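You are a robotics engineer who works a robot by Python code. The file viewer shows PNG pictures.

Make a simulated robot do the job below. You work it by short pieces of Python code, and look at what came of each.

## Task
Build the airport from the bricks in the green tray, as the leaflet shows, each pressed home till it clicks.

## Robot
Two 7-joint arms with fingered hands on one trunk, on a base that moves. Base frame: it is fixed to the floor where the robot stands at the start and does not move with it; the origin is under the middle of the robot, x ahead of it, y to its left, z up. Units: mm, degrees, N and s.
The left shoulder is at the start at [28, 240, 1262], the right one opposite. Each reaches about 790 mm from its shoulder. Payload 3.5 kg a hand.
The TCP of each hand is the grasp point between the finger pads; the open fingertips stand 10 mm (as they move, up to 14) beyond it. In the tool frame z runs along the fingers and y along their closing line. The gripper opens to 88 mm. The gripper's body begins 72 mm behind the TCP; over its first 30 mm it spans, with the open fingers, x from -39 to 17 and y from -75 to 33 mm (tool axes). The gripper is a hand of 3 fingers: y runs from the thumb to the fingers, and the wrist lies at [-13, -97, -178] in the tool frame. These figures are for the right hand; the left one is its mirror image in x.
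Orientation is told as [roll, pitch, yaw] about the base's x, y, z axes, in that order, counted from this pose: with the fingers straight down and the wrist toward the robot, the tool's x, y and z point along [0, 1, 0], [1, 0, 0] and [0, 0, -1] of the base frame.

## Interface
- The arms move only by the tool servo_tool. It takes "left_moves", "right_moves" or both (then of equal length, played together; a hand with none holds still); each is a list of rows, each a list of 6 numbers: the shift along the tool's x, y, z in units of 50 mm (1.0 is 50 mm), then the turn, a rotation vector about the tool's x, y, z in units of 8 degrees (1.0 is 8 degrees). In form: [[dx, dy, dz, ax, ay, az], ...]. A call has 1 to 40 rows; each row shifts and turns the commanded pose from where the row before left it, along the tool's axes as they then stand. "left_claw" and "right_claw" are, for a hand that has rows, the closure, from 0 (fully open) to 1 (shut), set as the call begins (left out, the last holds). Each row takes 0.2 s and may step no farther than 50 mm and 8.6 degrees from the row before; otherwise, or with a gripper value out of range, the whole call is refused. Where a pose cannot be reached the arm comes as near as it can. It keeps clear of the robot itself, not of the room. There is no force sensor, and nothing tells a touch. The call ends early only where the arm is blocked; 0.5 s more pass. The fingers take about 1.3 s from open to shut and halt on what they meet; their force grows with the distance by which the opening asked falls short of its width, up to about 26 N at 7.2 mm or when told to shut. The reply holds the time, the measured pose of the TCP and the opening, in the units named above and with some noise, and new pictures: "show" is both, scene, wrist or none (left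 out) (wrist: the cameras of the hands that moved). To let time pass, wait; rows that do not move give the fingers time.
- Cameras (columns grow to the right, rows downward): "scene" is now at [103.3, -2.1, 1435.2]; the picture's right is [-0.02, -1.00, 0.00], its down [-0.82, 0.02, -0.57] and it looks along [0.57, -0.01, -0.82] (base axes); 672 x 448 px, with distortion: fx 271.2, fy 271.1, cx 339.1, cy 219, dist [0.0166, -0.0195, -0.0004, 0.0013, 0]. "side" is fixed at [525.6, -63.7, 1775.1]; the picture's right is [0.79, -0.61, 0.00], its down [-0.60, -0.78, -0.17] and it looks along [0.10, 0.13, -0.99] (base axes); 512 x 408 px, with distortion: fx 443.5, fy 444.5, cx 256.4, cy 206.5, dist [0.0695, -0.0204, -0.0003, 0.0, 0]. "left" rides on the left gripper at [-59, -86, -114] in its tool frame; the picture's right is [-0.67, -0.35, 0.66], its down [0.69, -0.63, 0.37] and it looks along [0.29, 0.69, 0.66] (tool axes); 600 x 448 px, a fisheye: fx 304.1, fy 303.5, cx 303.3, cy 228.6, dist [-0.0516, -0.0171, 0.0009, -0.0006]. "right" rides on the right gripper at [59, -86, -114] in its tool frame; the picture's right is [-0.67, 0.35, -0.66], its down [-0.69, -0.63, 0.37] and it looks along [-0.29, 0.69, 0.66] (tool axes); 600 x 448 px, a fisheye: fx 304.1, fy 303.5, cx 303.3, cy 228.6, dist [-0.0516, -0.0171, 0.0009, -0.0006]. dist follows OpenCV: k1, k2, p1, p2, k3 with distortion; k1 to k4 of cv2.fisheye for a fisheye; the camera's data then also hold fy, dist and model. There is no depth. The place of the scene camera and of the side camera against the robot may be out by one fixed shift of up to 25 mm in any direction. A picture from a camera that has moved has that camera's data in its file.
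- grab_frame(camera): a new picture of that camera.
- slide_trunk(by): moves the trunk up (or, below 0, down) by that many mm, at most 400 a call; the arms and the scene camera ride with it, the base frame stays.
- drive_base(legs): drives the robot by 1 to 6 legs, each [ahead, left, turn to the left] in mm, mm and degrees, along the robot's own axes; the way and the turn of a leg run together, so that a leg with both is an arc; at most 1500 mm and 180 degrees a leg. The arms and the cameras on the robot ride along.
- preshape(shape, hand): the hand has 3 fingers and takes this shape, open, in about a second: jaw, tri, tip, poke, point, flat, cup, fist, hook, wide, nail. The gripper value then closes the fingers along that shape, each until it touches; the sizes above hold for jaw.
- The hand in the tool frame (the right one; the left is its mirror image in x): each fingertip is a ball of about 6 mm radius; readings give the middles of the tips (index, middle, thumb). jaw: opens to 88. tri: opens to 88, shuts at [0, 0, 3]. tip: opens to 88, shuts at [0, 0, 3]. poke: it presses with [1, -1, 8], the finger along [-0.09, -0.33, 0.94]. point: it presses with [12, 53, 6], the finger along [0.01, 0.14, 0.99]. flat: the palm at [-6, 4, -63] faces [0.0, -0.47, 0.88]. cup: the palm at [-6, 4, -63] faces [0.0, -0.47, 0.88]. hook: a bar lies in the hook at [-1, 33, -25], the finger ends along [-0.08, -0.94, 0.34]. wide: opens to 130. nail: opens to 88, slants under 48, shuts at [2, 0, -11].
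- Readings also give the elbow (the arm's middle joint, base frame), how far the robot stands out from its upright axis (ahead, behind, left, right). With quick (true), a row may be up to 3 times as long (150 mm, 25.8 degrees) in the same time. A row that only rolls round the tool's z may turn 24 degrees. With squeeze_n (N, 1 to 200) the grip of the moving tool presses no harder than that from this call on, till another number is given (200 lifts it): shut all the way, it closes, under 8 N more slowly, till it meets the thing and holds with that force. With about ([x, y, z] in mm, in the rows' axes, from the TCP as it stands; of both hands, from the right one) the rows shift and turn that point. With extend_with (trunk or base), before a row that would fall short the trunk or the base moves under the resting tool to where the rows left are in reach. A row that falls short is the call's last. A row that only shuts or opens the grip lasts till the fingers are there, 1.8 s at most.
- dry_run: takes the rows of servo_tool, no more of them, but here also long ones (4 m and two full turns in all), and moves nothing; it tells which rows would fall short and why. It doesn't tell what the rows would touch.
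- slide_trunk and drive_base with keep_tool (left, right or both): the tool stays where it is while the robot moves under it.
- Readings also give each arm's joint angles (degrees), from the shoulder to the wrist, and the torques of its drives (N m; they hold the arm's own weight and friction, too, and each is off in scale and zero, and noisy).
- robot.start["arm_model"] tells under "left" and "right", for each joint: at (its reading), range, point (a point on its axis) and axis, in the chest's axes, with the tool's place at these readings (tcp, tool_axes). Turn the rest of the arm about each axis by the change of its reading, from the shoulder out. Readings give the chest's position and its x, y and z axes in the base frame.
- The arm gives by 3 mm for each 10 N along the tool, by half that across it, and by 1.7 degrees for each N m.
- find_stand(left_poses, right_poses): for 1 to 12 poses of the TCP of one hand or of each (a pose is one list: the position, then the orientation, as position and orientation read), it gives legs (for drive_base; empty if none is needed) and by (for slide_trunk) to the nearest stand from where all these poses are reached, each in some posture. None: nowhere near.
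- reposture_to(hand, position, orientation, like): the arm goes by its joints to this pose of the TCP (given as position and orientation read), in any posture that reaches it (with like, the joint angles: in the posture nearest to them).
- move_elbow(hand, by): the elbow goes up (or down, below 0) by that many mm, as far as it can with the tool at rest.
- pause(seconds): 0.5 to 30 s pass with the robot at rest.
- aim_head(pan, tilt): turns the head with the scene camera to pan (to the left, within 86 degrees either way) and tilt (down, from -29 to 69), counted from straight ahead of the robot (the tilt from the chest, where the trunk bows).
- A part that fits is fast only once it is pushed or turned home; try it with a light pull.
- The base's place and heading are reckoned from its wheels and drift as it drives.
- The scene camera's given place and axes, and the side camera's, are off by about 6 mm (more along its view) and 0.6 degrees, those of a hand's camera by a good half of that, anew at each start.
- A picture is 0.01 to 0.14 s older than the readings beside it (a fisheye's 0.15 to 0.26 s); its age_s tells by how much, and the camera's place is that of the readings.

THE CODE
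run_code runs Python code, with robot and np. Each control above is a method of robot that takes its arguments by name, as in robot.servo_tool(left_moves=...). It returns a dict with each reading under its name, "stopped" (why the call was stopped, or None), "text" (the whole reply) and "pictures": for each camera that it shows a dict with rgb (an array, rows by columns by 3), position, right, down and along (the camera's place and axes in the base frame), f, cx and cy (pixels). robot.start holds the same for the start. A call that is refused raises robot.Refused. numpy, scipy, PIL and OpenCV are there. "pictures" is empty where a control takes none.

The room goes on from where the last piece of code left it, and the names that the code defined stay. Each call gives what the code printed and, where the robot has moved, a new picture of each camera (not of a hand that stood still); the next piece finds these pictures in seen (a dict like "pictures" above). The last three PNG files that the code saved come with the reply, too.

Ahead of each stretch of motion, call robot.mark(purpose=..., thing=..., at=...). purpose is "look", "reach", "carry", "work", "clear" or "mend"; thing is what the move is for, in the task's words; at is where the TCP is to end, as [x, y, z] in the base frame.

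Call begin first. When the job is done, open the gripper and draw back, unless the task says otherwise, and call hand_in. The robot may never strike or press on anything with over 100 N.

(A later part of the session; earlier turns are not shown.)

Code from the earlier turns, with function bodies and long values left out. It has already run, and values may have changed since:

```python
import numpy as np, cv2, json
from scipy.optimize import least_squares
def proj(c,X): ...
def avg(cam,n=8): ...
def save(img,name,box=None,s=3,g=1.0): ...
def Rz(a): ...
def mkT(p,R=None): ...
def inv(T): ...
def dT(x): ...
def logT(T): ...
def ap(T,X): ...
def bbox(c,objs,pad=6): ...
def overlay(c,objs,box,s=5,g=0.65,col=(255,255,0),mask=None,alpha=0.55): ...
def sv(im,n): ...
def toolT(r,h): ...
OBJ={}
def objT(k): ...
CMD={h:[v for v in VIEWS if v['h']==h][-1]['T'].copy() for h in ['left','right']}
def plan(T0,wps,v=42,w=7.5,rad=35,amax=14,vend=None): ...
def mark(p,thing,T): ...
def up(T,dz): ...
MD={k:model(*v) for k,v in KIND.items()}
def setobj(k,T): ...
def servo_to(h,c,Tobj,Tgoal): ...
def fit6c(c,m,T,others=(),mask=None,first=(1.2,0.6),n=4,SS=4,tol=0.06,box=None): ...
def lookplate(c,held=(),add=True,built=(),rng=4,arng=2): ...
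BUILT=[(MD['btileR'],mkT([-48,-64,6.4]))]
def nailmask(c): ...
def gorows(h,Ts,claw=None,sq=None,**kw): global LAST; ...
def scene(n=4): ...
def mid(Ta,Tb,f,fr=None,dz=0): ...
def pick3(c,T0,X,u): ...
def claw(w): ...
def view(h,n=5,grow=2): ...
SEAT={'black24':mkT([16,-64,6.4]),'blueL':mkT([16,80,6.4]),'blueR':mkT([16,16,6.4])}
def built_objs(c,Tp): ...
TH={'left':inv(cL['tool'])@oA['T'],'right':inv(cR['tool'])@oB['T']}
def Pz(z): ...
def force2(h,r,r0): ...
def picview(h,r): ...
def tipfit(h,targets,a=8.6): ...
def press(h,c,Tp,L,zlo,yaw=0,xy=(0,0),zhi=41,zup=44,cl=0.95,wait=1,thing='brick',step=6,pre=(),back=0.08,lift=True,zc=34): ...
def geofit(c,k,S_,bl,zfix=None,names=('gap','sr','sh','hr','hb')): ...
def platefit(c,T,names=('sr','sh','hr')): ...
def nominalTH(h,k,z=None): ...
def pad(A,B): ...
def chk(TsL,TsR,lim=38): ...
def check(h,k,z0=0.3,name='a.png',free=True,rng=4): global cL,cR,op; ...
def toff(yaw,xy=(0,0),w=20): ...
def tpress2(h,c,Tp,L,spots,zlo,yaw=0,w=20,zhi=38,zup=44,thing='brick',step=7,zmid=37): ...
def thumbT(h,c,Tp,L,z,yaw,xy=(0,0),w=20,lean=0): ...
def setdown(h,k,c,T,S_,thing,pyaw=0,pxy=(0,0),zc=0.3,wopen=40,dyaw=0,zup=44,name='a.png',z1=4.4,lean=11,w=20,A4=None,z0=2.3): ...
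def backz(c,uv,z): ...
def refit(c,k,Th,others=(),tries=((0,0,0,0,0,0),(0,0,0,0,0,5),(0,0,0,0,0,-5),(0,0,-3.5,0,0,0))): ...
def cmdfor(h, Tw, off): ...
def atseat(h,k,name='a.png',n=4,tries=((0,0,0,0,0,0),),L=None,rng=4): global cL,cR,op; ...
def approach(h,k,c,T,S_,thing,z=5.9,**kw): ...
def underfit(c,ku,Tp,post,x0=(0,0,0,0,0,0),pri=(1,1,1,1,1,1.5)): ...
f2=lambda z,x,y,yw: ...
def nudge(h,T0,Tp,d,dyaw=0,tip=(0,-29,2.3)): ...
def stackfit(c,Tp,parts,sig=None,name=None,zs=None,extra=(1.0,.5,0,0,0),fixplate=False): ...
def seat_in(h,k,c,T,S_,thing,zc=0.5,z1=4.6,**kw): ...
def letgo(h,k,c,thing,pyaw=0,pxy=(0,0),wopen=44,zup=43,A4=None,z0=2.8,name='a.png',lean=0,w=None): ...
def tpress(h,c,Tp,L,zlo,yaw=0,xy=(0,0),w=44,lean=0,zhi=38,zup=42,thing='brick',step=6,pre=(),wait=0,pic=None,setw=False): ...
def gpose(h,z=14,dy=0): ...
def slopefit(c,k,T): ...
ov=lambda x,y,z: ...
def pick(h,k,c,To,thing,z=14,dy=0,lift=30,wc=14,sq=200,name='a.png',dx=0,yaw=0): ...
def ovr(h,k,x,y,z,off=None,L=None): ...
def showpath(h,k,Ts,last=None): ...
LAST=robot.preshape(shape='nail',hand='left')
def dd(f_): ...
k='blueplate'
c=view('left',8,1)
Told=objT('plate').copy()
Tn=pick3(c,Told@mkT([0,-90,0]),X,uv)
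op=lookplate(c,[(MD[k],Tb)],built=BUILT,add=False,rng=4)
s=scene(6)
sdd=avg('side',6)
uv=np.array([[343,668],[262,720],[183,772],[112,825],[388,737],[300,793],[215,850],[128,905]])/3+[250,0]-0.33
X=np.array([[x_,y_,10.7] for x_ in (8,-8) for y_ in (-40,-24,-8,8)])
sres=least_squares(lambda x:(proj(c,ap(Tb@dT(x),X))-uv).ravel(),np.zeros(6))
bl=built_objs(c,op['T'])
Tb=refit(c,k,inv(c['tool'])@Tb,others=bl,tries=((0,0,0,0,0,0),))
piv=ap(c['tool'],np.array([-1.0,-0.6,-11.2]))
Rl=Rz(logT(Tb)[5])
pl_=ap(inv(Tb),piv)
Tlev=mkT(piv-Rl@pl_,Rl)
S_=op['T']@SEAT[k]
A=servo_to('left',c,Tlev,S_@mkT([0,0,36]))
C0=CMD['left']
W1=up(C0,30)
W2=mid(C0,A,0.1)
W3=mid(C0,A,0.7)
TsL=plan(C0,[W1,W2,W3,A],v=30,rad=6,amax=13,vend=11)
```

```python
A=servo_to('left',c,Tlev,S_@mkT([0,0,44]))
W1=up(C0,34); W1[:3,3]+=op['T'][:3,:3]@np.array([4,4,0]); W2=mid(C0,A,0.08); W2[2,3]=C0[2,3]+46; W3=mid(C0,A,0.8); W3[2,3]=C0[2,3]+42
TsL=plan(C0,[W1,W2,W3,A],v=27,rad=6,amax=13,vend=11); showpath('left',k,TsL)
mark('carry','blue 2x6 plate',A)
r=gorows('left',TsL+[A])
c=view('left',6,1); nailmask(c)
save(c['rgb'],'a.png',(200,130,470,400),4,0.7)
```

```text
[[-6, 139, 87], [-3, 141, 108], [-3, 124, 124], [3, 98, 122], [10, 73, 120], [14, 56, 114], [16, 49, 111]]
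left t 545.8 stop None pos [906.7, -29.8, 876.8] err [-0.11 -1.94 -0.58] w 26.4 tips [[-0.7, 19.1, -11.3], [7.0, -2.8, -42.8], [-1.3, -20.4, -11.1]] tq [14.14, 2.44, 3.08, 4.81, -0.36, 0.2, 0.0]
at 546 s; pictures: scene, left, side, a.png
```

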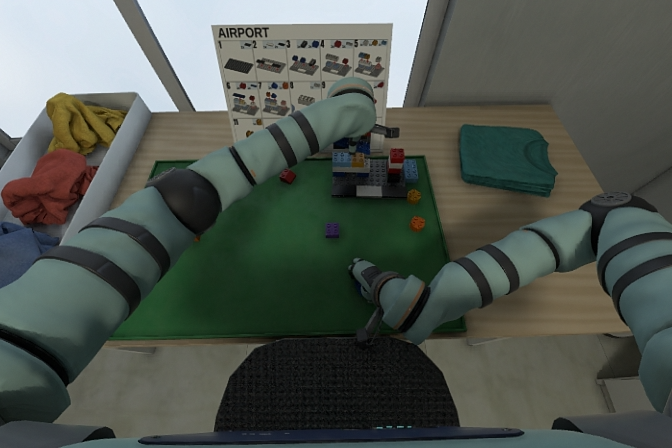

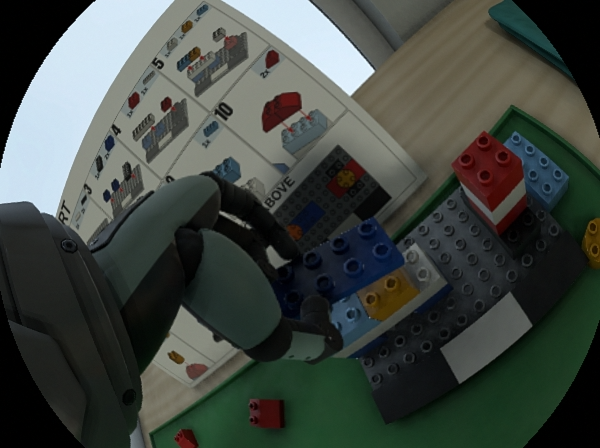

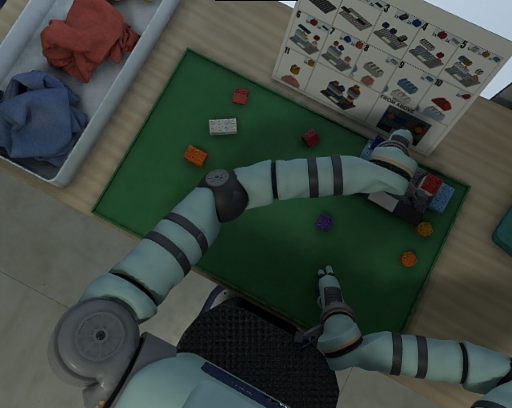

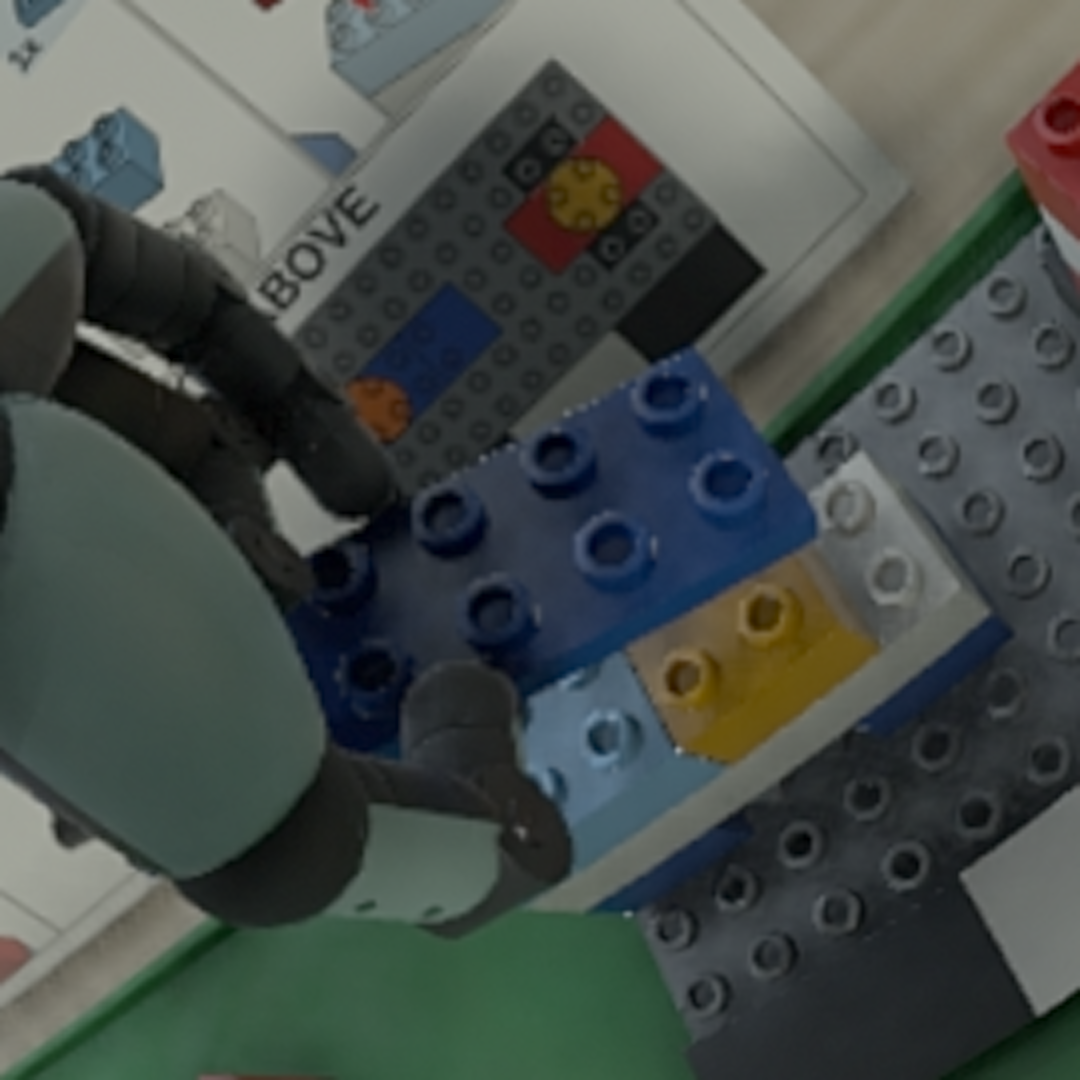

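```python
def bluefit(c,Th,others=None):
    T0=c['tool']@Th; pv=mkT([0,-1,12]); cands=[]
    for a_ in (-8,0,8,16,24,32):
        cands.append(fit6c(c,MD['blueplate'],T0@pv@dT([0,0,0,a_,0,0])@inv(pv),others=others or (),first=(1.5,.8),n=2))
    b_=min(cands,key=lambda o:o['rms']); print([round(o['rms'],1) for o in cands])
    b_=fit6c(c,MD['blueplate'],b_['T'],others=others or (),first=None)
    print(' hold',logT(inv(T0)@b_['T']),'tips',ap(inv(b_['T'])@c['tool'],LAST['left_fingertips']).ravel().round(1)); return b_['T']
Tb=bluefit(c,TH['left'],built_objs(c,objT('plate')))
op=lookplate(c,[(MD[k],Tb)],built=BUILT,add=False,rng=4)
if op['rms']<6.5: setobj('plate',op['T'])
S_=op['T']@SEAT[k]; print('blue rel seat',logT(inv(S_)@Tb))
print('ends',ap(inv(op['T'])@Tb,np.array([[0,-47.6,0],[0,47.6,0]])))
sv(overlay(c,built_objs(c,op['T'])+[(MD[k],Tb)],(250,190,470,380),5,alpha=.3,g=0.6),'a.png'); cL=c
```

```text
[np.float64(10.1), np.float64(10.1), np.float64(9.8), np.float64(5.8), np.float64(5.8), np.float64(8.7)]
 hold [ 0.43  3.82  0.09 22.38 -0.59  0.58] tips [ 19.5   0.8  12.4  -2.4  19.4  39.  -19.9  -0.9  13.2]
 plate search [ 1.  -0.5  0.5] [910.38 -79.87 765.96   0.    -0.34  21.73] rms 4.35
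blue rel seat [-0.33  3.41 45.34 22.68 -0.74  0.69]
ends [[ 16.35   7.49  91.  ]
 [ 15.    95.33 127.69]]
at 546 s; pictures: a.png
```

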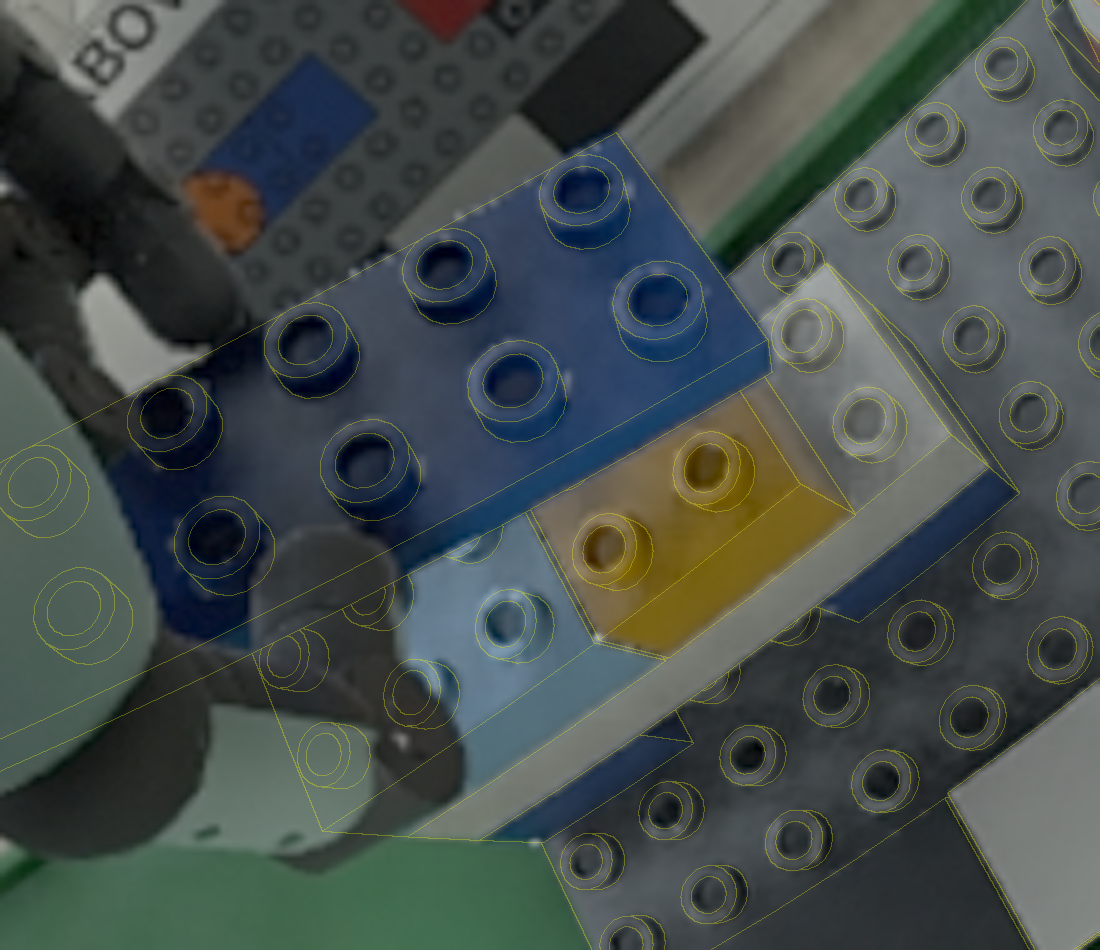

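```python
piv=ap(c['tool'],np.array([-1.0,-0.6,-11.2]))
yw=logT(inv(op['T'])@Tb)[5]; ex=Tb[:3,0].copy(); yw=np.degrees(np.arctan2(ex[1],ex[0]))
Rl=Rz(yw); Tlev=mkT(piv-Rl@np.array([-0.2,-1.4,12.6]),Rl); TH['left']=inv(c['tool'])@Tlev
A=servo_to('left',c,Tlev,S_@mkT([0,0,6.0])); C0=CMD['left']; print(logT(inv(S_)@Tlev))
W1=up(A,16)
TsL=plan(C0,[W1],v=14,amax=10)+[up(A,9),up(A,4),A]; showpath('left',k,TsL)
mark('carry','blue 2x6 plate',A); rh=LAST
r=gorows('left',TsL+[A]*2); print(force2('left',r,rh)[0].round(1))
c=view('left',6,1); nailmask(c)
Tb=bluefit(c,TH['left'],built_objs(c,objT('plate')))
op=lookplate(c,[(MD[k],Tb)],built=BUILT,add=False,rng=4)
if op['rms']<6.5: setobj('plate',op['T'])
S_=op['T']@SEAT[k]; print('blue rel seat',logT(inv(S_)@Tb))
sv(overlay(c,built_objs(c,op['T'])+[(MD[k],Tb)],(250,170,470,380),5,alpha=.3,g=0.6),'a.png'); cL=c
```

```text
[-0.51 -0.18 44.54  0.06  0.33  0.53]
[[16, 50, 104], [16, 50, 93], [16, 50, 87], [16, 50, 80], [16, 50, 75], [16, 50, 71]]
left t 547.5 stop None pos [907.4, -27.9, 836.9] err [-0.03 -0.43 -1.95] w 26.0 tips [[-0.9, 17.8, -10.8], [7.0, -2.8, -42.8], [-0.5, -19.9, -10.5]] tq [14.2, 2.7, 2.97, 4.59, -0.31, 0.16, -0.02]
[ 0.1 -0.2  0.3]
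[np.float64(9.6), np.float64(5.8), np.float64(5.8), np.float64(8.5), np.float64(9.2), np.float64(9.0)]
 hold [-0.6   1.51  1.58  5.97 -1.02  0.32] tips [ 19.   -1.2  10.7  -1.7   9.4  41.9 -18.7  -1.9  10.7]
 plate search [ 0.    1.   -0.25] [909.57 -78.92 766.1    0.02  -0.21  21.7 ] rms 4.15
blue rel seat [ 0.49  1.69  7.05  6.05 -0.66  0.31]
at 548 s; pictures: scene, left, side, a.png
```

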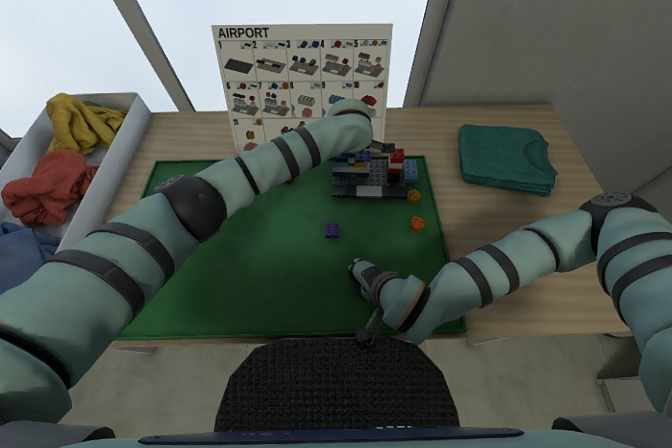

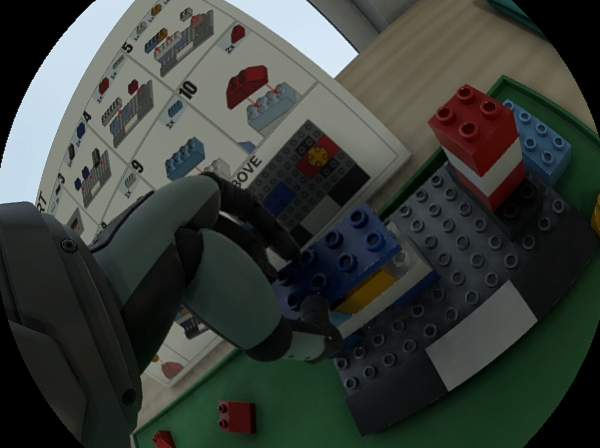

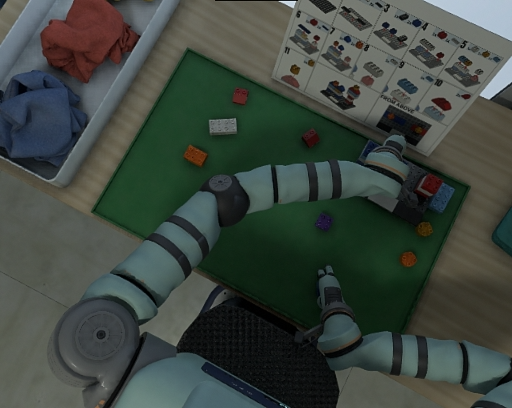

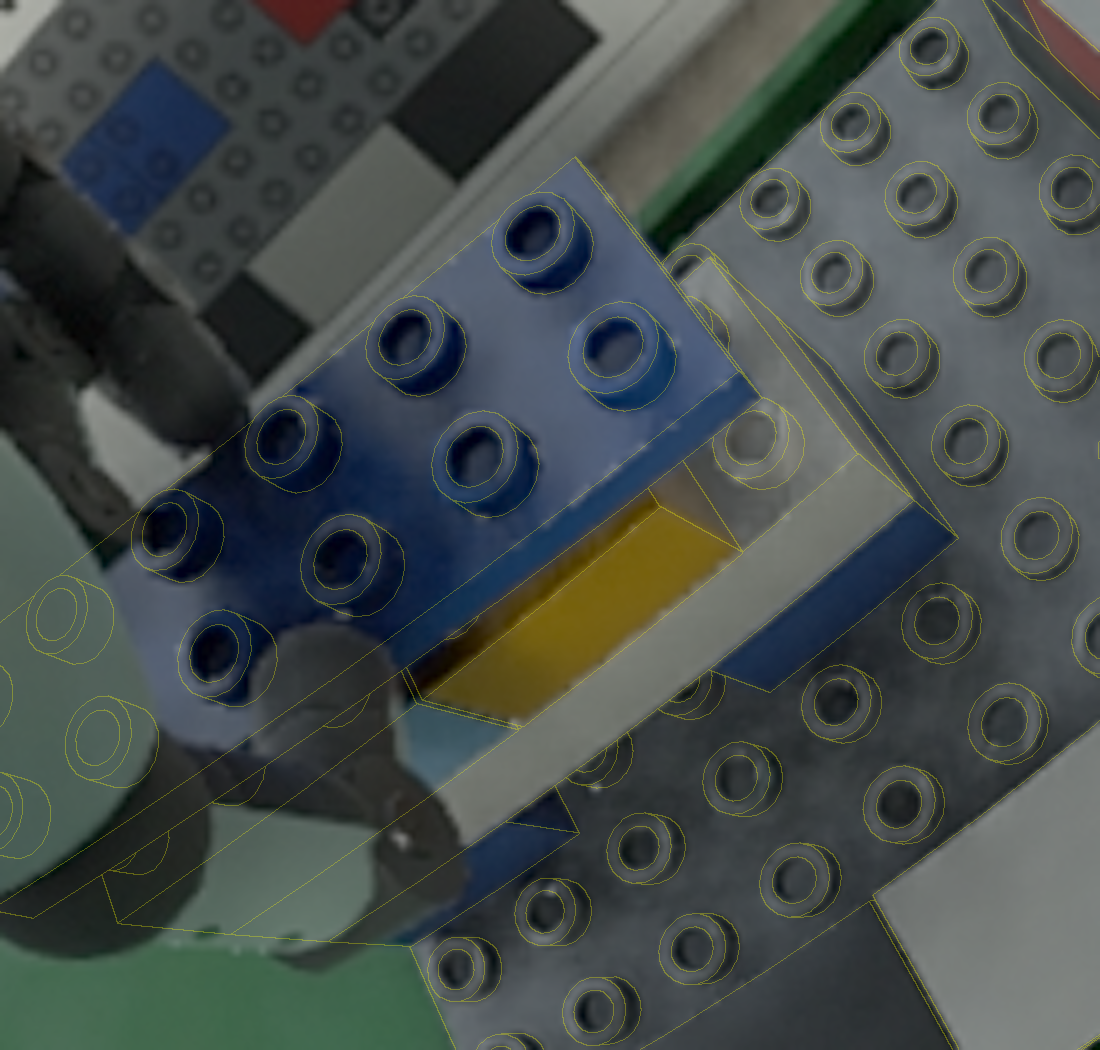

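```python
def shiftP(T,d,yaw=0,piv=None):
    p=T[:3,3] if piv is None else piv
    return mkT(p+objT('plate')[:3,:3]@np.array(d,float))@mkT([0,0,0],Rz(yaw))@mkT(-p)@T
C0=CMD['left']; A1=shiftP(C0,[-0.2,-1.0,-1.5],-0.3); A2=up(A1,-2.5); A3=up(A1,-4.5)
mark('carry','blue 2x6 plate',A3); rh=LAST
r=gorows('left',[A1,A2,A3,A3,A3]); print(force2('left',r,rh)[0].round(1))
def bluelook(name='a.png',tries=None):
    global op,cL
    c=view('left',8,1); nailmask(c); Sx=objT('plate')@SEAT['blueplate']
    op=lookplate(c,[(MD['blueplate'],Sx@mkT([0,0,4]))],built=BUILT,add=False,rng=4)
    if op['rms']<6.5: setobj('plate',op['T'])
    S_=op['T']@SEAT['blueplate']; bl=built_objs(c,op['T'])
    Tb=refit(c,'blueplate',inv(c['tool'])@S_,others=bl,tries=tries or ((0,0,4.3,0,0,0),(0,0,2.5,0,0,0),(0,1,5,3,0,0)))
    sv(overlay(c,bl+[(MD['blueplate'],Tb)],(250,170,470,380),5,alpha=.25,g=0.6),name); cL=c
    return c,Tb,S_
c,Tb,S_=bluelook()
```

```text
left t 548.6 stop None pos [908.6, -32.1, 836.1] err [ 0.99 -3.63  3.25] w 23.9 tips [[-1.6, 16.3, -10.6], [7.7, -2.7, -39.5], [-1.1, -18.5, -12.4]] tq [11.09, 1.63, 1.87, 2.63, 0.19, 0.18, -0.06]
[-1.3  0.9  7.3]
 plate search [ 0.5 -0.5  0.5] [910.   -80.26 767.03   0.01  -0.2   21.71] rms 4.19
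 refit [ 0.95  1.84  3.32  0.1  -0.03  0.07] [np.float64(5.6), np.float64(5.6), np.float64(5.6)] tips [ 16.4  -4.9  12.2  -3.1   3.9  40.9 -18.4  -5.3  13.6]
at 549 s; pictures: scene, side, a.png
```

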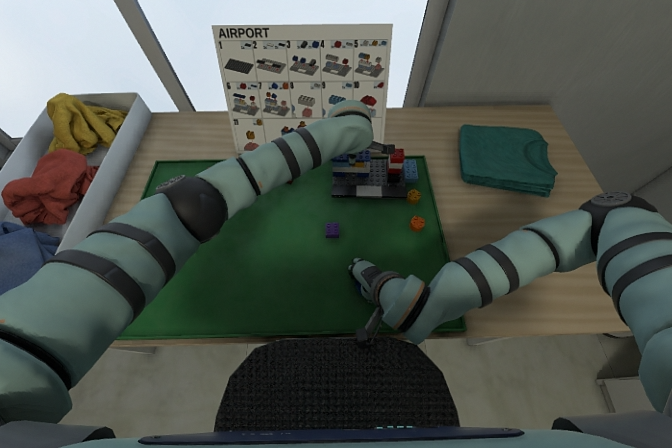

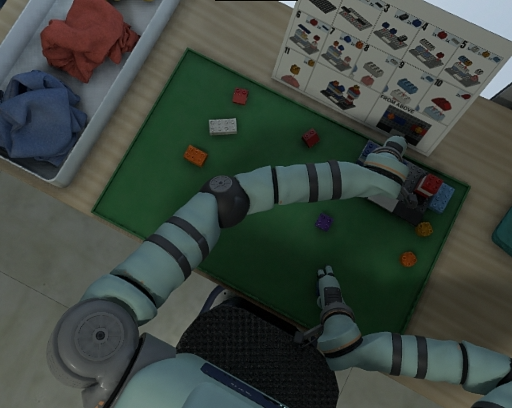

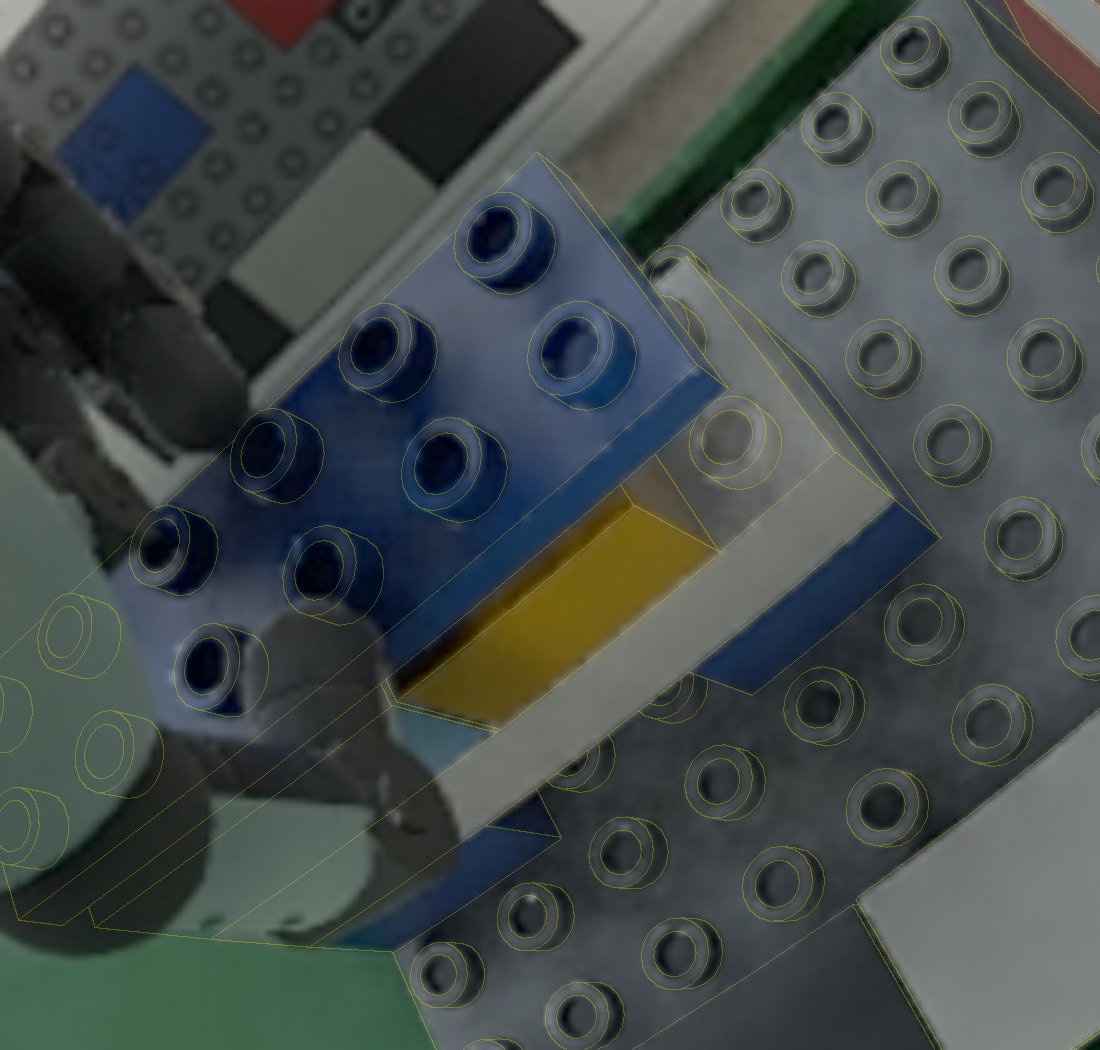

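```python
A4=thumbT('left',c,op['T'],SEAT[k],30,0,(0,0),44,0); A4[:3,3]+=np.array([1.0,-2.8,4.6])*1.0   # undo the deflection under load in the offset
A3=up(CMD['left'],5.5)
Ts=[up(CMD['left'],3),A3]+plan(A3,[up(A3,14),A4],rad=5,amax=9)+[A4]
print([np.round(ap(inv(S_)@T_,[0,0,0])).astype(int).tolist() for T_ in Ts])
mark('clear','blue 2x6 plate',A4)
r=gorows('left',Ts,claw=claw(44),sq=200)
LAST=robot.preshape(shape='jaw',hand='left'); print(LAST['left_width'],LAST['left_fingertips'],LAST['left_position'])
c,o=check('left',k,4.3)
```

```text
[[1, 1, 5], [1, 1, 7], [1, 1, 11], [3, 1, 20], [16, 0, 27], [25, 0, 30], [29, 0, 32], [29, 0, 32]]
left t 550.5 stop None pos [933.9, -21.3, 861.7] err [-0.11 -2.18 -1.11] w 43.9 tips [[-0.6, 28.0, -10.8], [7.7, -2.7, -39.5], [-0.5, -28.1, -11.3]] tq [15.4, 2.41, 2.65, 4.04, -0.34, 0.27, -0.02]
81.4 [[-5.5, 48.1, 2.9], [8.8, 45.7, 4.6], [-0.1, -49.2, 2.1]] [933.8, -21.1, 861.5]
 plate search [-1.    0.5  -0.25] [908.72 -79.98 766.03   0.07  -0.08  21.69] rms 4.05
 free fit [ 0.52  1.72  3.87  0.06 -0.37 -0.15] 4.9
 on seat [-0.13  0.24  6.39 -1.97 -2.06 -0.96] rms 6.01
at 551 s; pictures: scene, left, side, a.png
```

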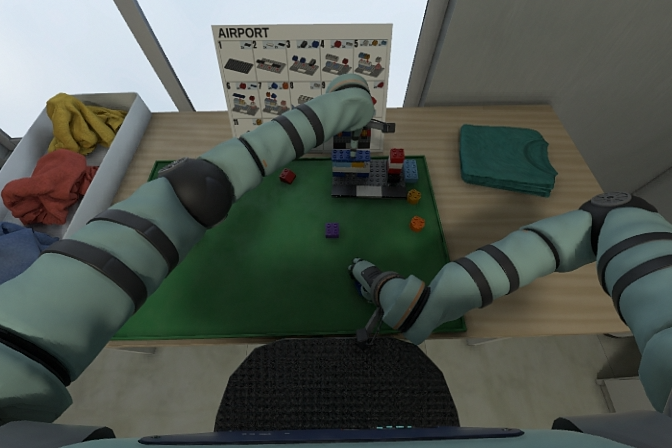

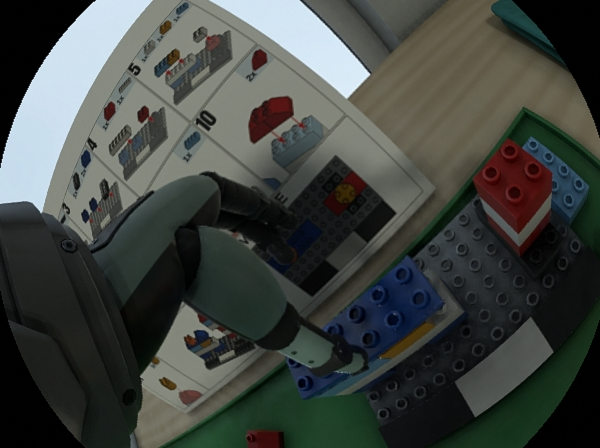

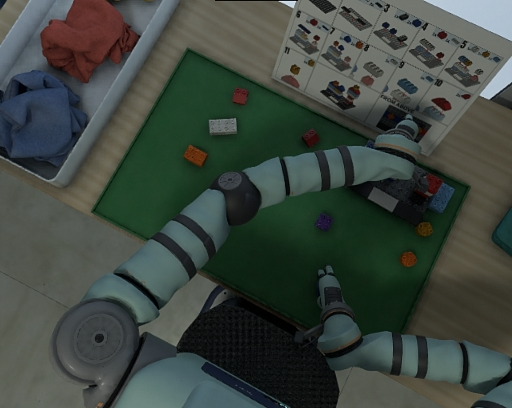

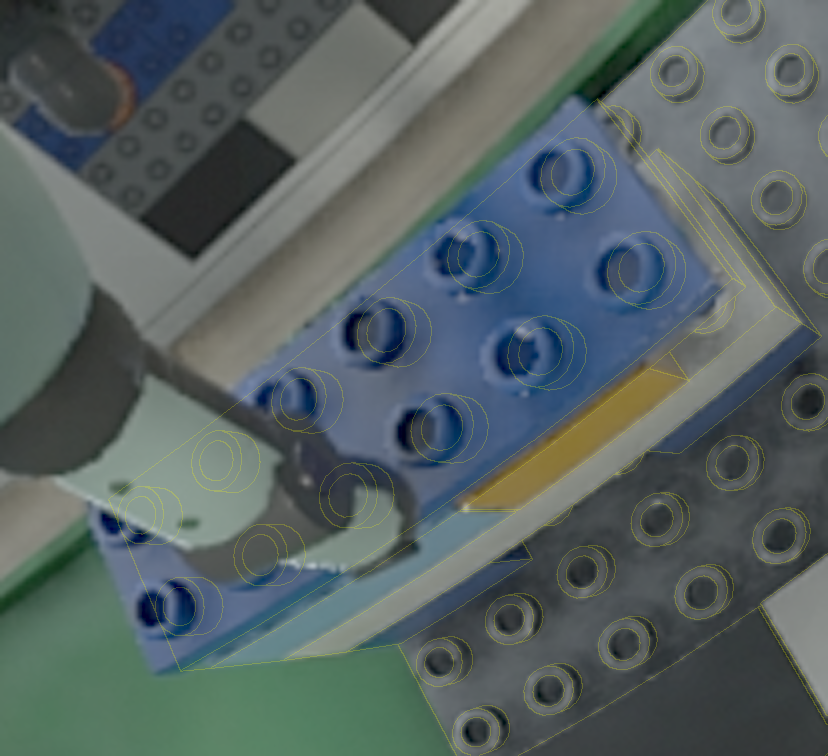

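```python
Tp=op['T']
B0=thumbT('left',c,Tp,SEAT[k],30,0,(0.3,1.6),44,0)
B1=thumbT('left',c,Tp,SEAT[k],16.6+2.7-1.2,0,(0.3,1.6),44,0)
mark('work','blue 2x6 plate',B1)
Ts=[B0,B0,B0]+plan(B0,[B1],v=6,amax=6,vend=3)+[B1]
rh=LAST
r=gorows('left',Ts+[B1],claw=claw(44),sq=200); print(force2('left',r,rh)[0].round(1))
def bl2(name='a.png',tries=((0,1,4.3,0,0,0),(0,0,2.5,0,0,0))):
    global op,cL
    c=view('left',8,1); Sx=objT('plate')@SEAT['blueplate']
    op=lookplate(c,[(MD['blueplate'],Sx@mkT([0,0,3]))],built=BUILT,add=False,rng=4)
    if op['rms']<6.5: setobj('plate',op['T'])
    S_=op['T']@SEAT['blueplate']; bl=built_objs(c,op['T'])
    Tb=refit(c,'blueplate',inv(c['tool'])@S_,others=bl,tries=tries)
    b=bbox(c,[(MD['blueplate'],S_)],25)
    sv(overlay(c,bl+[(MD['blueplate'],S_)],b,4,alpha=.25,g=0.6),name); cL=c
    return c,Tb,S_
c,Tb,S_=bl2()
```

```text
left t 553.7 stop None pos [931.5, -16.6, 851.8] err [-0.97 -1.13  1.57] w 43.4 tips [[-5.5, 27.6, 4.0], [8.0, 28.8, 3.3], [0.2, -27.9, 2.0]] tq [12.91, 1.55, 2.04, 2.91, 0.07, -0.18, -0.11]
[ 2.1 -0.8  3.3]
 plate search [0.5 1.  0. ] [908.15 -79.49 767.01  -0.1    0.03  21.72] rms 3.83
 refit [ 0.41  1.48  3.75  0.03 -0.13 -0.17] [np.float64(4.6), np.float64(4.6)] tips [56.7 -6.  11.5 57.9  7.5 12.1  1.2 -0.1 13.6]
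at 554 s; pictures: scene, left, side, a.png
```

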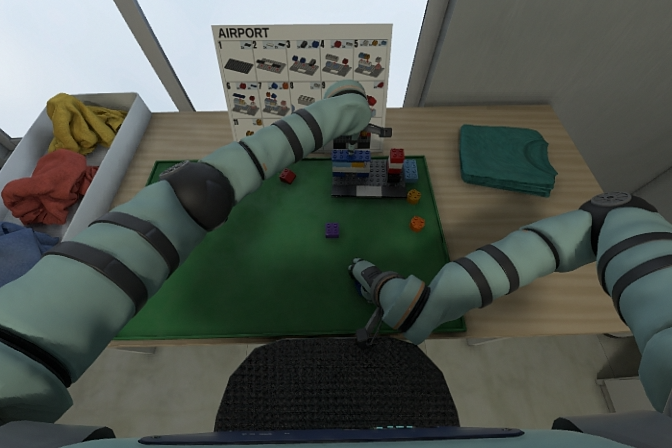

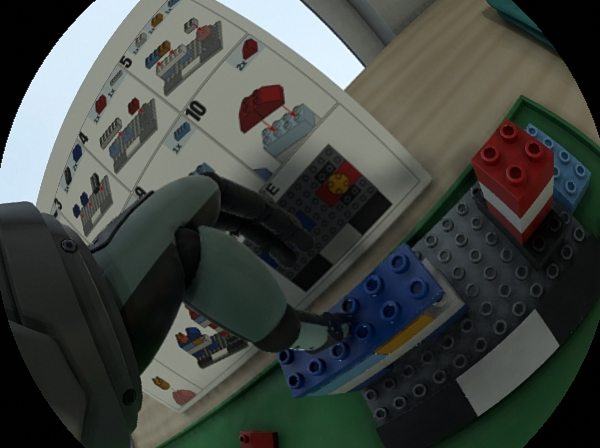

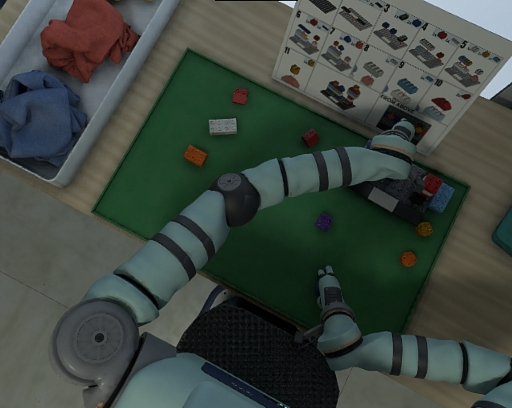

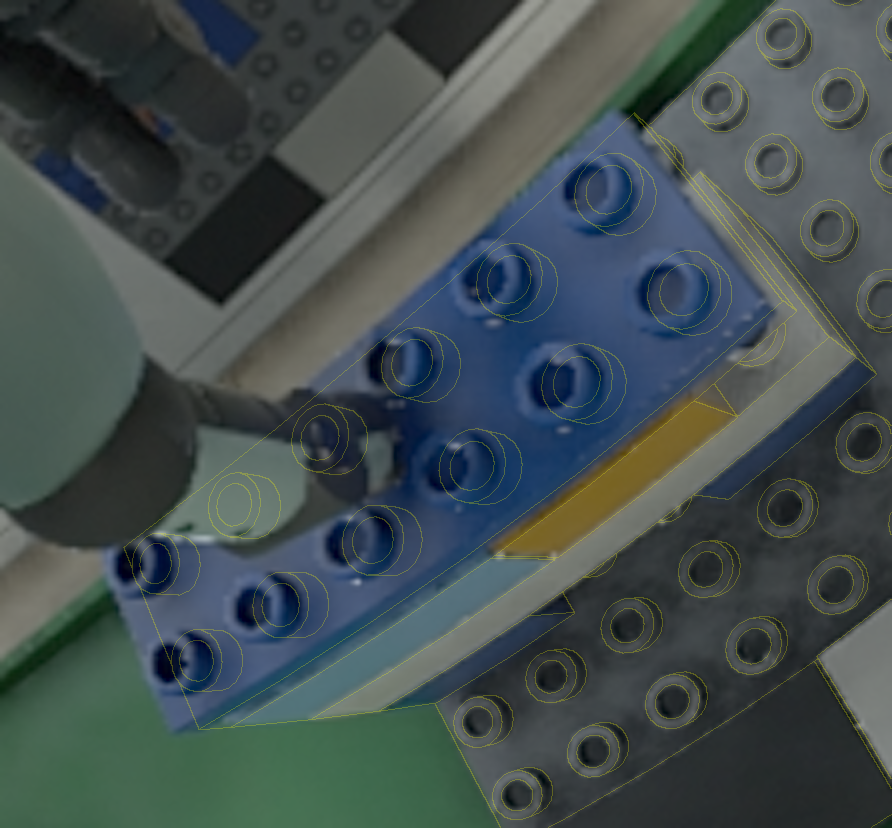

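```python
C0=CMD['left']; N1=shiftP(C0,[-0.15,-1.0,0]); N2=shiftP(C0,[-0.3,-2.0,-0.2])
mark('work','blue 2x6 plate',N2)
r=gorows('left',[N1,N2,N2,N2]); print(force2('left',r,rh)[0].round(1))
c,Tb,S_=bl2()
```

```text
left t 554.6 stop None pos [934.3, -19.7, 850.8] err [ 1.37 -2.26  0.77] w 44.7 tips [[-5.5, 27.6, 4.0], [8.0, 28.8, 3.3], [0.7, -29.9, 3.1]] tq [12.16, 1.01, 1.77, 3.21, 0.21, 0.09, -0.07]
[1.1 0.8 5.1]
 plate search [ 1.5  -2.   -0.25] [909.87 -80.71 765.97   0.01  -0.15  21.73] rms 4.05
 refit [ 0.06  1.57  3.74 -0.04 -0.33 -0.14] [np.float64(4.8), np.float64(4.8)] tips [57.2 -7.1 11.4 58.5  6.4 12.1 -0.2 -0.7 12.9]
at 555 s; pictures: scene, side, a.png
```

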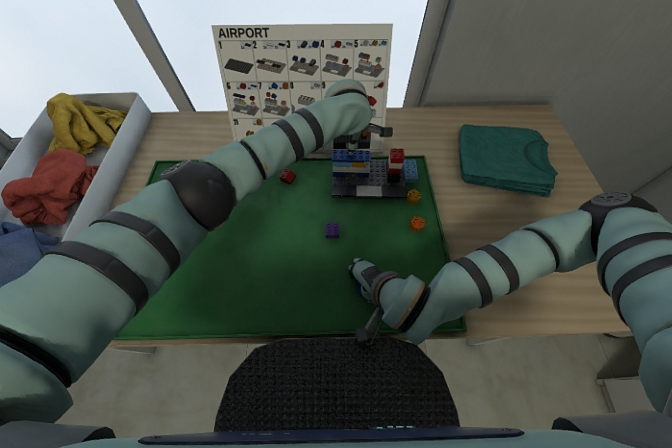

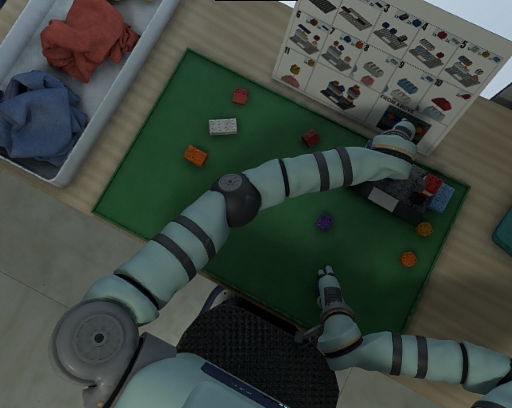

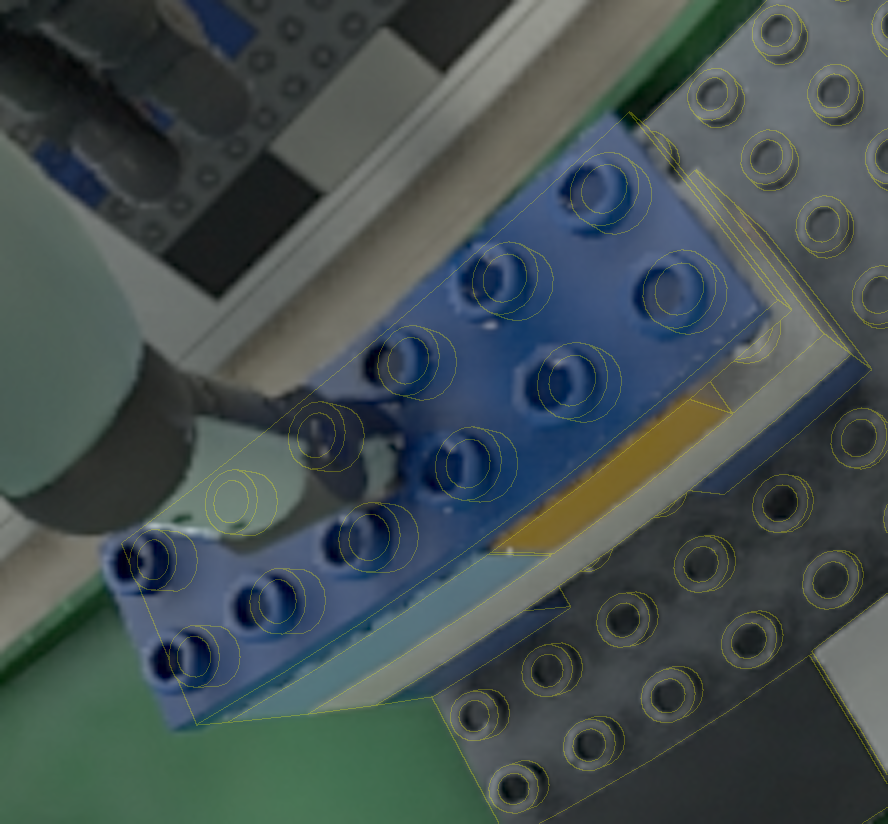

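```python
C0=CMD['left']; N1=shiftP(C0,[0,-0.9,0.5]); N2=shiftP(C0,[0,-1.8,0.5])
mark('work','blue 2x6 plate',N2)
r=gorows('left',[N1,N2,N2,N2]); print(force2('left',r,rh)[0].round(1))
c,Tb,S_=bl2()
```

```text
left t 555.9 stop None pos [931.5, -21.8, 848.8] err [-2.1  -2.69 -1.73] w 43.9 tips [[-5.5, 27.6, 4.0], [8.0, 28.8, 3.3], [0.2, -30.6, 2.3]] tq [14.33, 2.41, 2.4, 4.61, -0.22, 0.47, 0.06]
[-1.5  1.6  1.7]
 plate search [-1.    0.5   0.25] [908.39 -81.02 766.03  -0.05  -0.13  21.65] rms 4.01
 refit [  0.53  -0.03   4.46   0.42 -11.92  -0.05] [np.float64(5.1), np.float64(4.9)] tips [56.4 -7.6 -1.6 57.8  5.9 -1.3 -0.1 -1.6 12.2]
at 556 s; pictures: scene, side, a.png
```

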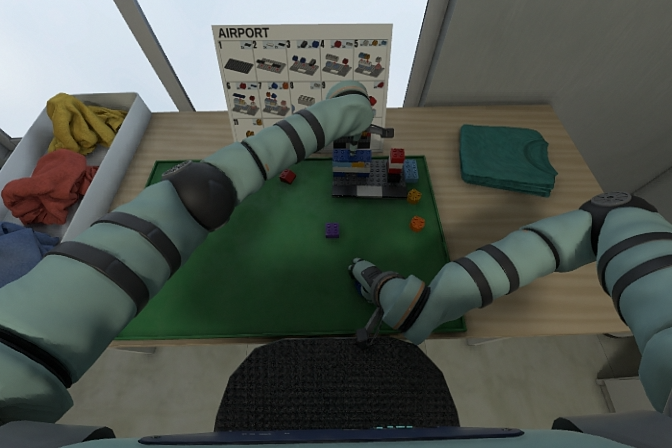

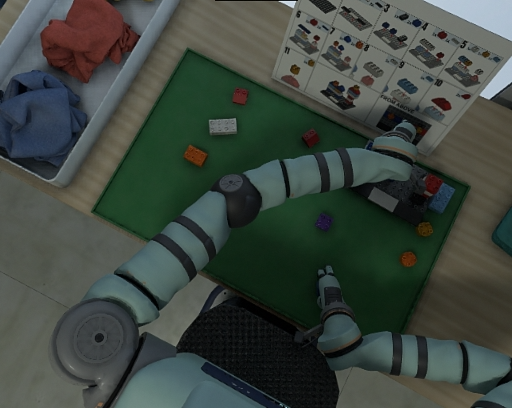

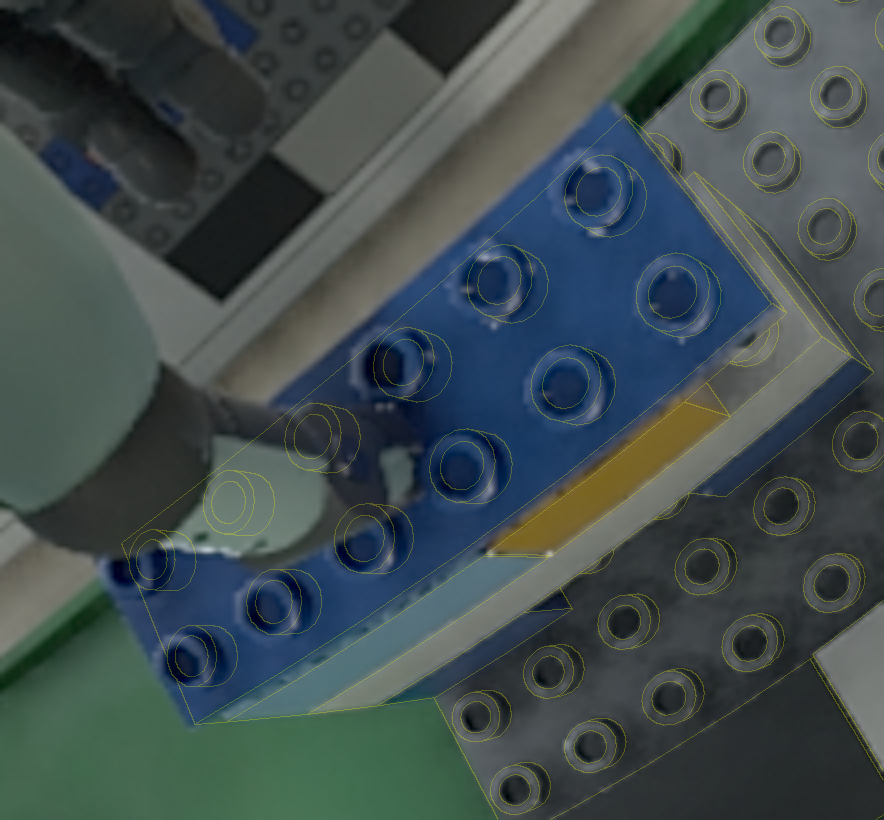

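```python
C0=CMD['left']; N1=shiftP(C0,[1.6,0.6,0]); N2=shiftP(C0,[3.2,1.2,-1.5]); N3=shiftP(C0,[3.6,1.4,-4.0])
mark('work','blue 2x6 plate',N3)
r=gorows('left',[N1,N2,N3,N3,N3]); print(force2('left',r,rh)[0].round(1))
c,Tb,S_=bl2(tries=((0,0,2.5,0,0,0),(0.5,0,4,0,-10,0)))
```

```text
left t 557.3 stop None pos [936.0, -20.7, 848.5] err [-0.43 -4.22  1.97] w 44.6 tips [[-5.5, 27.6, 4.0], [8.0, 28.8, 3.3], [-1.3, -30.0, 2.4]] tq [11.92, 2.94, 1.46, 1.54, -0.33, -0.13, -0.08]
[-3.1 -0.7  7.8]
 plate search [ 1.5  -1.    0.25] [910.27 -81.33 766.2   -0.07  -0.18  21.79] rms 3.9
 refit [ 0.68 -0.08  3.06  0.23 -1.02 -0.14] [np.float64(4.7), np.float64(4.7)] tips [58.8 -6.6 10.1 60.1  6.9 10.6  1.3 -2.  13. ]
at 557 s; pictures: scene, left, side, a.png
```

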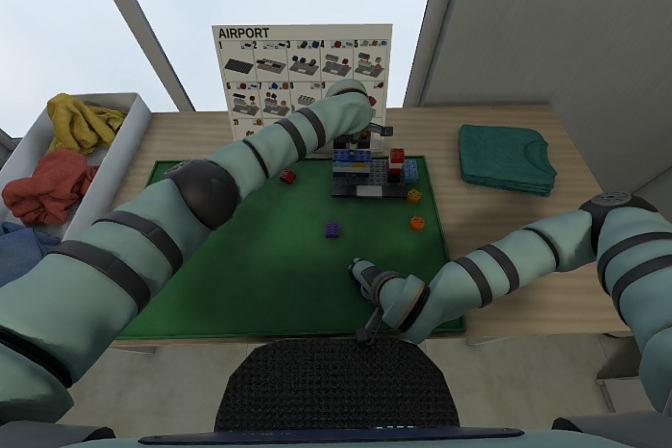

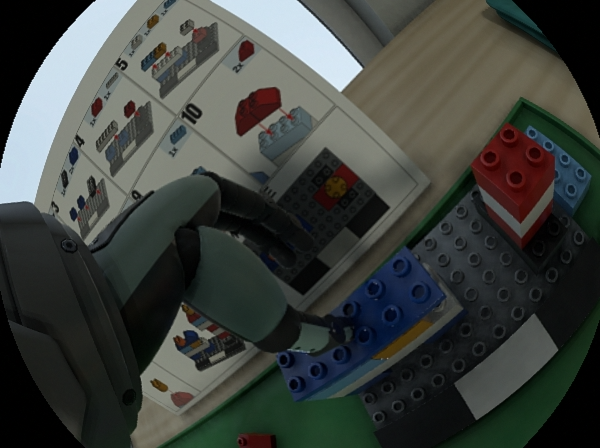

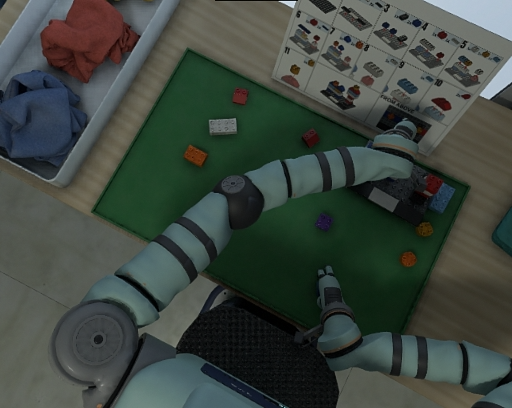

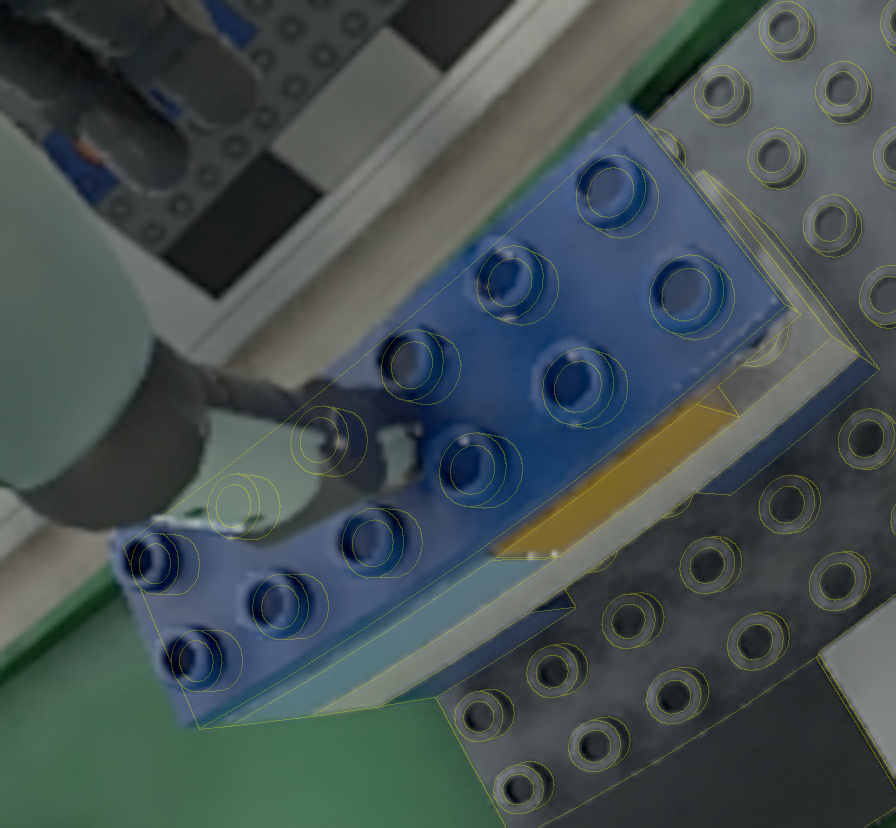

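```python
C0=CMD['left']; B1=shiftP(C0,[-1.0,0.5,-2]); B2=shiftP(C0,[-1.2,0.6,-14.5])
mark('work','blue 2x6 plate',B2)
r0=gorows('left',[B1]+plan(B1,[B2],v=5,amax=5,vend=3.5),sq=200)
if r0['stopped']: CMD['left']=toolT(r0,'left')
print('thumb over seat',ap(inv(S_)@toolT(r0,'left'),np.array(r0['left_fingertips'][2])).round(1))
B3=shiftP(C0,[-1.2,0.6,14]); B4=shiftP(B3,[0,24,0])
r1=gorows('left',plan(CMD['left'],[B3],v=18,amax=11)+[B3]*2); print(force2('left',r0,r1)[0].round(1))
c,o=check('left',k,1.5)
```

```text
left t 558.8 stop None pos [933.6, -21.4, 845.6] err [-1.49 -5.03 13.57] w 43.6 tips [[-5.5, 27.6, 4.0], [8.0, 28.8, 3.3], [-0.5, -28.1, 2.2]] tq [-0.97, 2.29, -1.73, -5.18, 0.39, -1.61, -0.38]
thumb over seat [-0.  -1.4 13.8]
left t 560.0 stop None pos [934.8, -18.3, 859.1] err [-0.29 -1.93 -1.43] w 43.4 tips [[-5.5, 27.6, 4.0], [8.0, 28.8, 3.3], [0.0, -28.4, 1.9]] tq [15.23, 2.34, 2.81, 3.81, -0.29, 0.24, -0.03]
[-2.9 -4.4 29.7]
 plate search [0.5  1.   0.25] [910.62 -80.28 765.27  -0.03  -0.1   21.81] rms 4.0
 free fit [ 0.7  -0.04  0.99  1.94 -1.   -0.14] 4.64
 on seat [ 0.26 -0.17  1.35  1.69  0.3  -0.06] rms 4.82
at 560 s; pictures: scene, left, side, a.png
```

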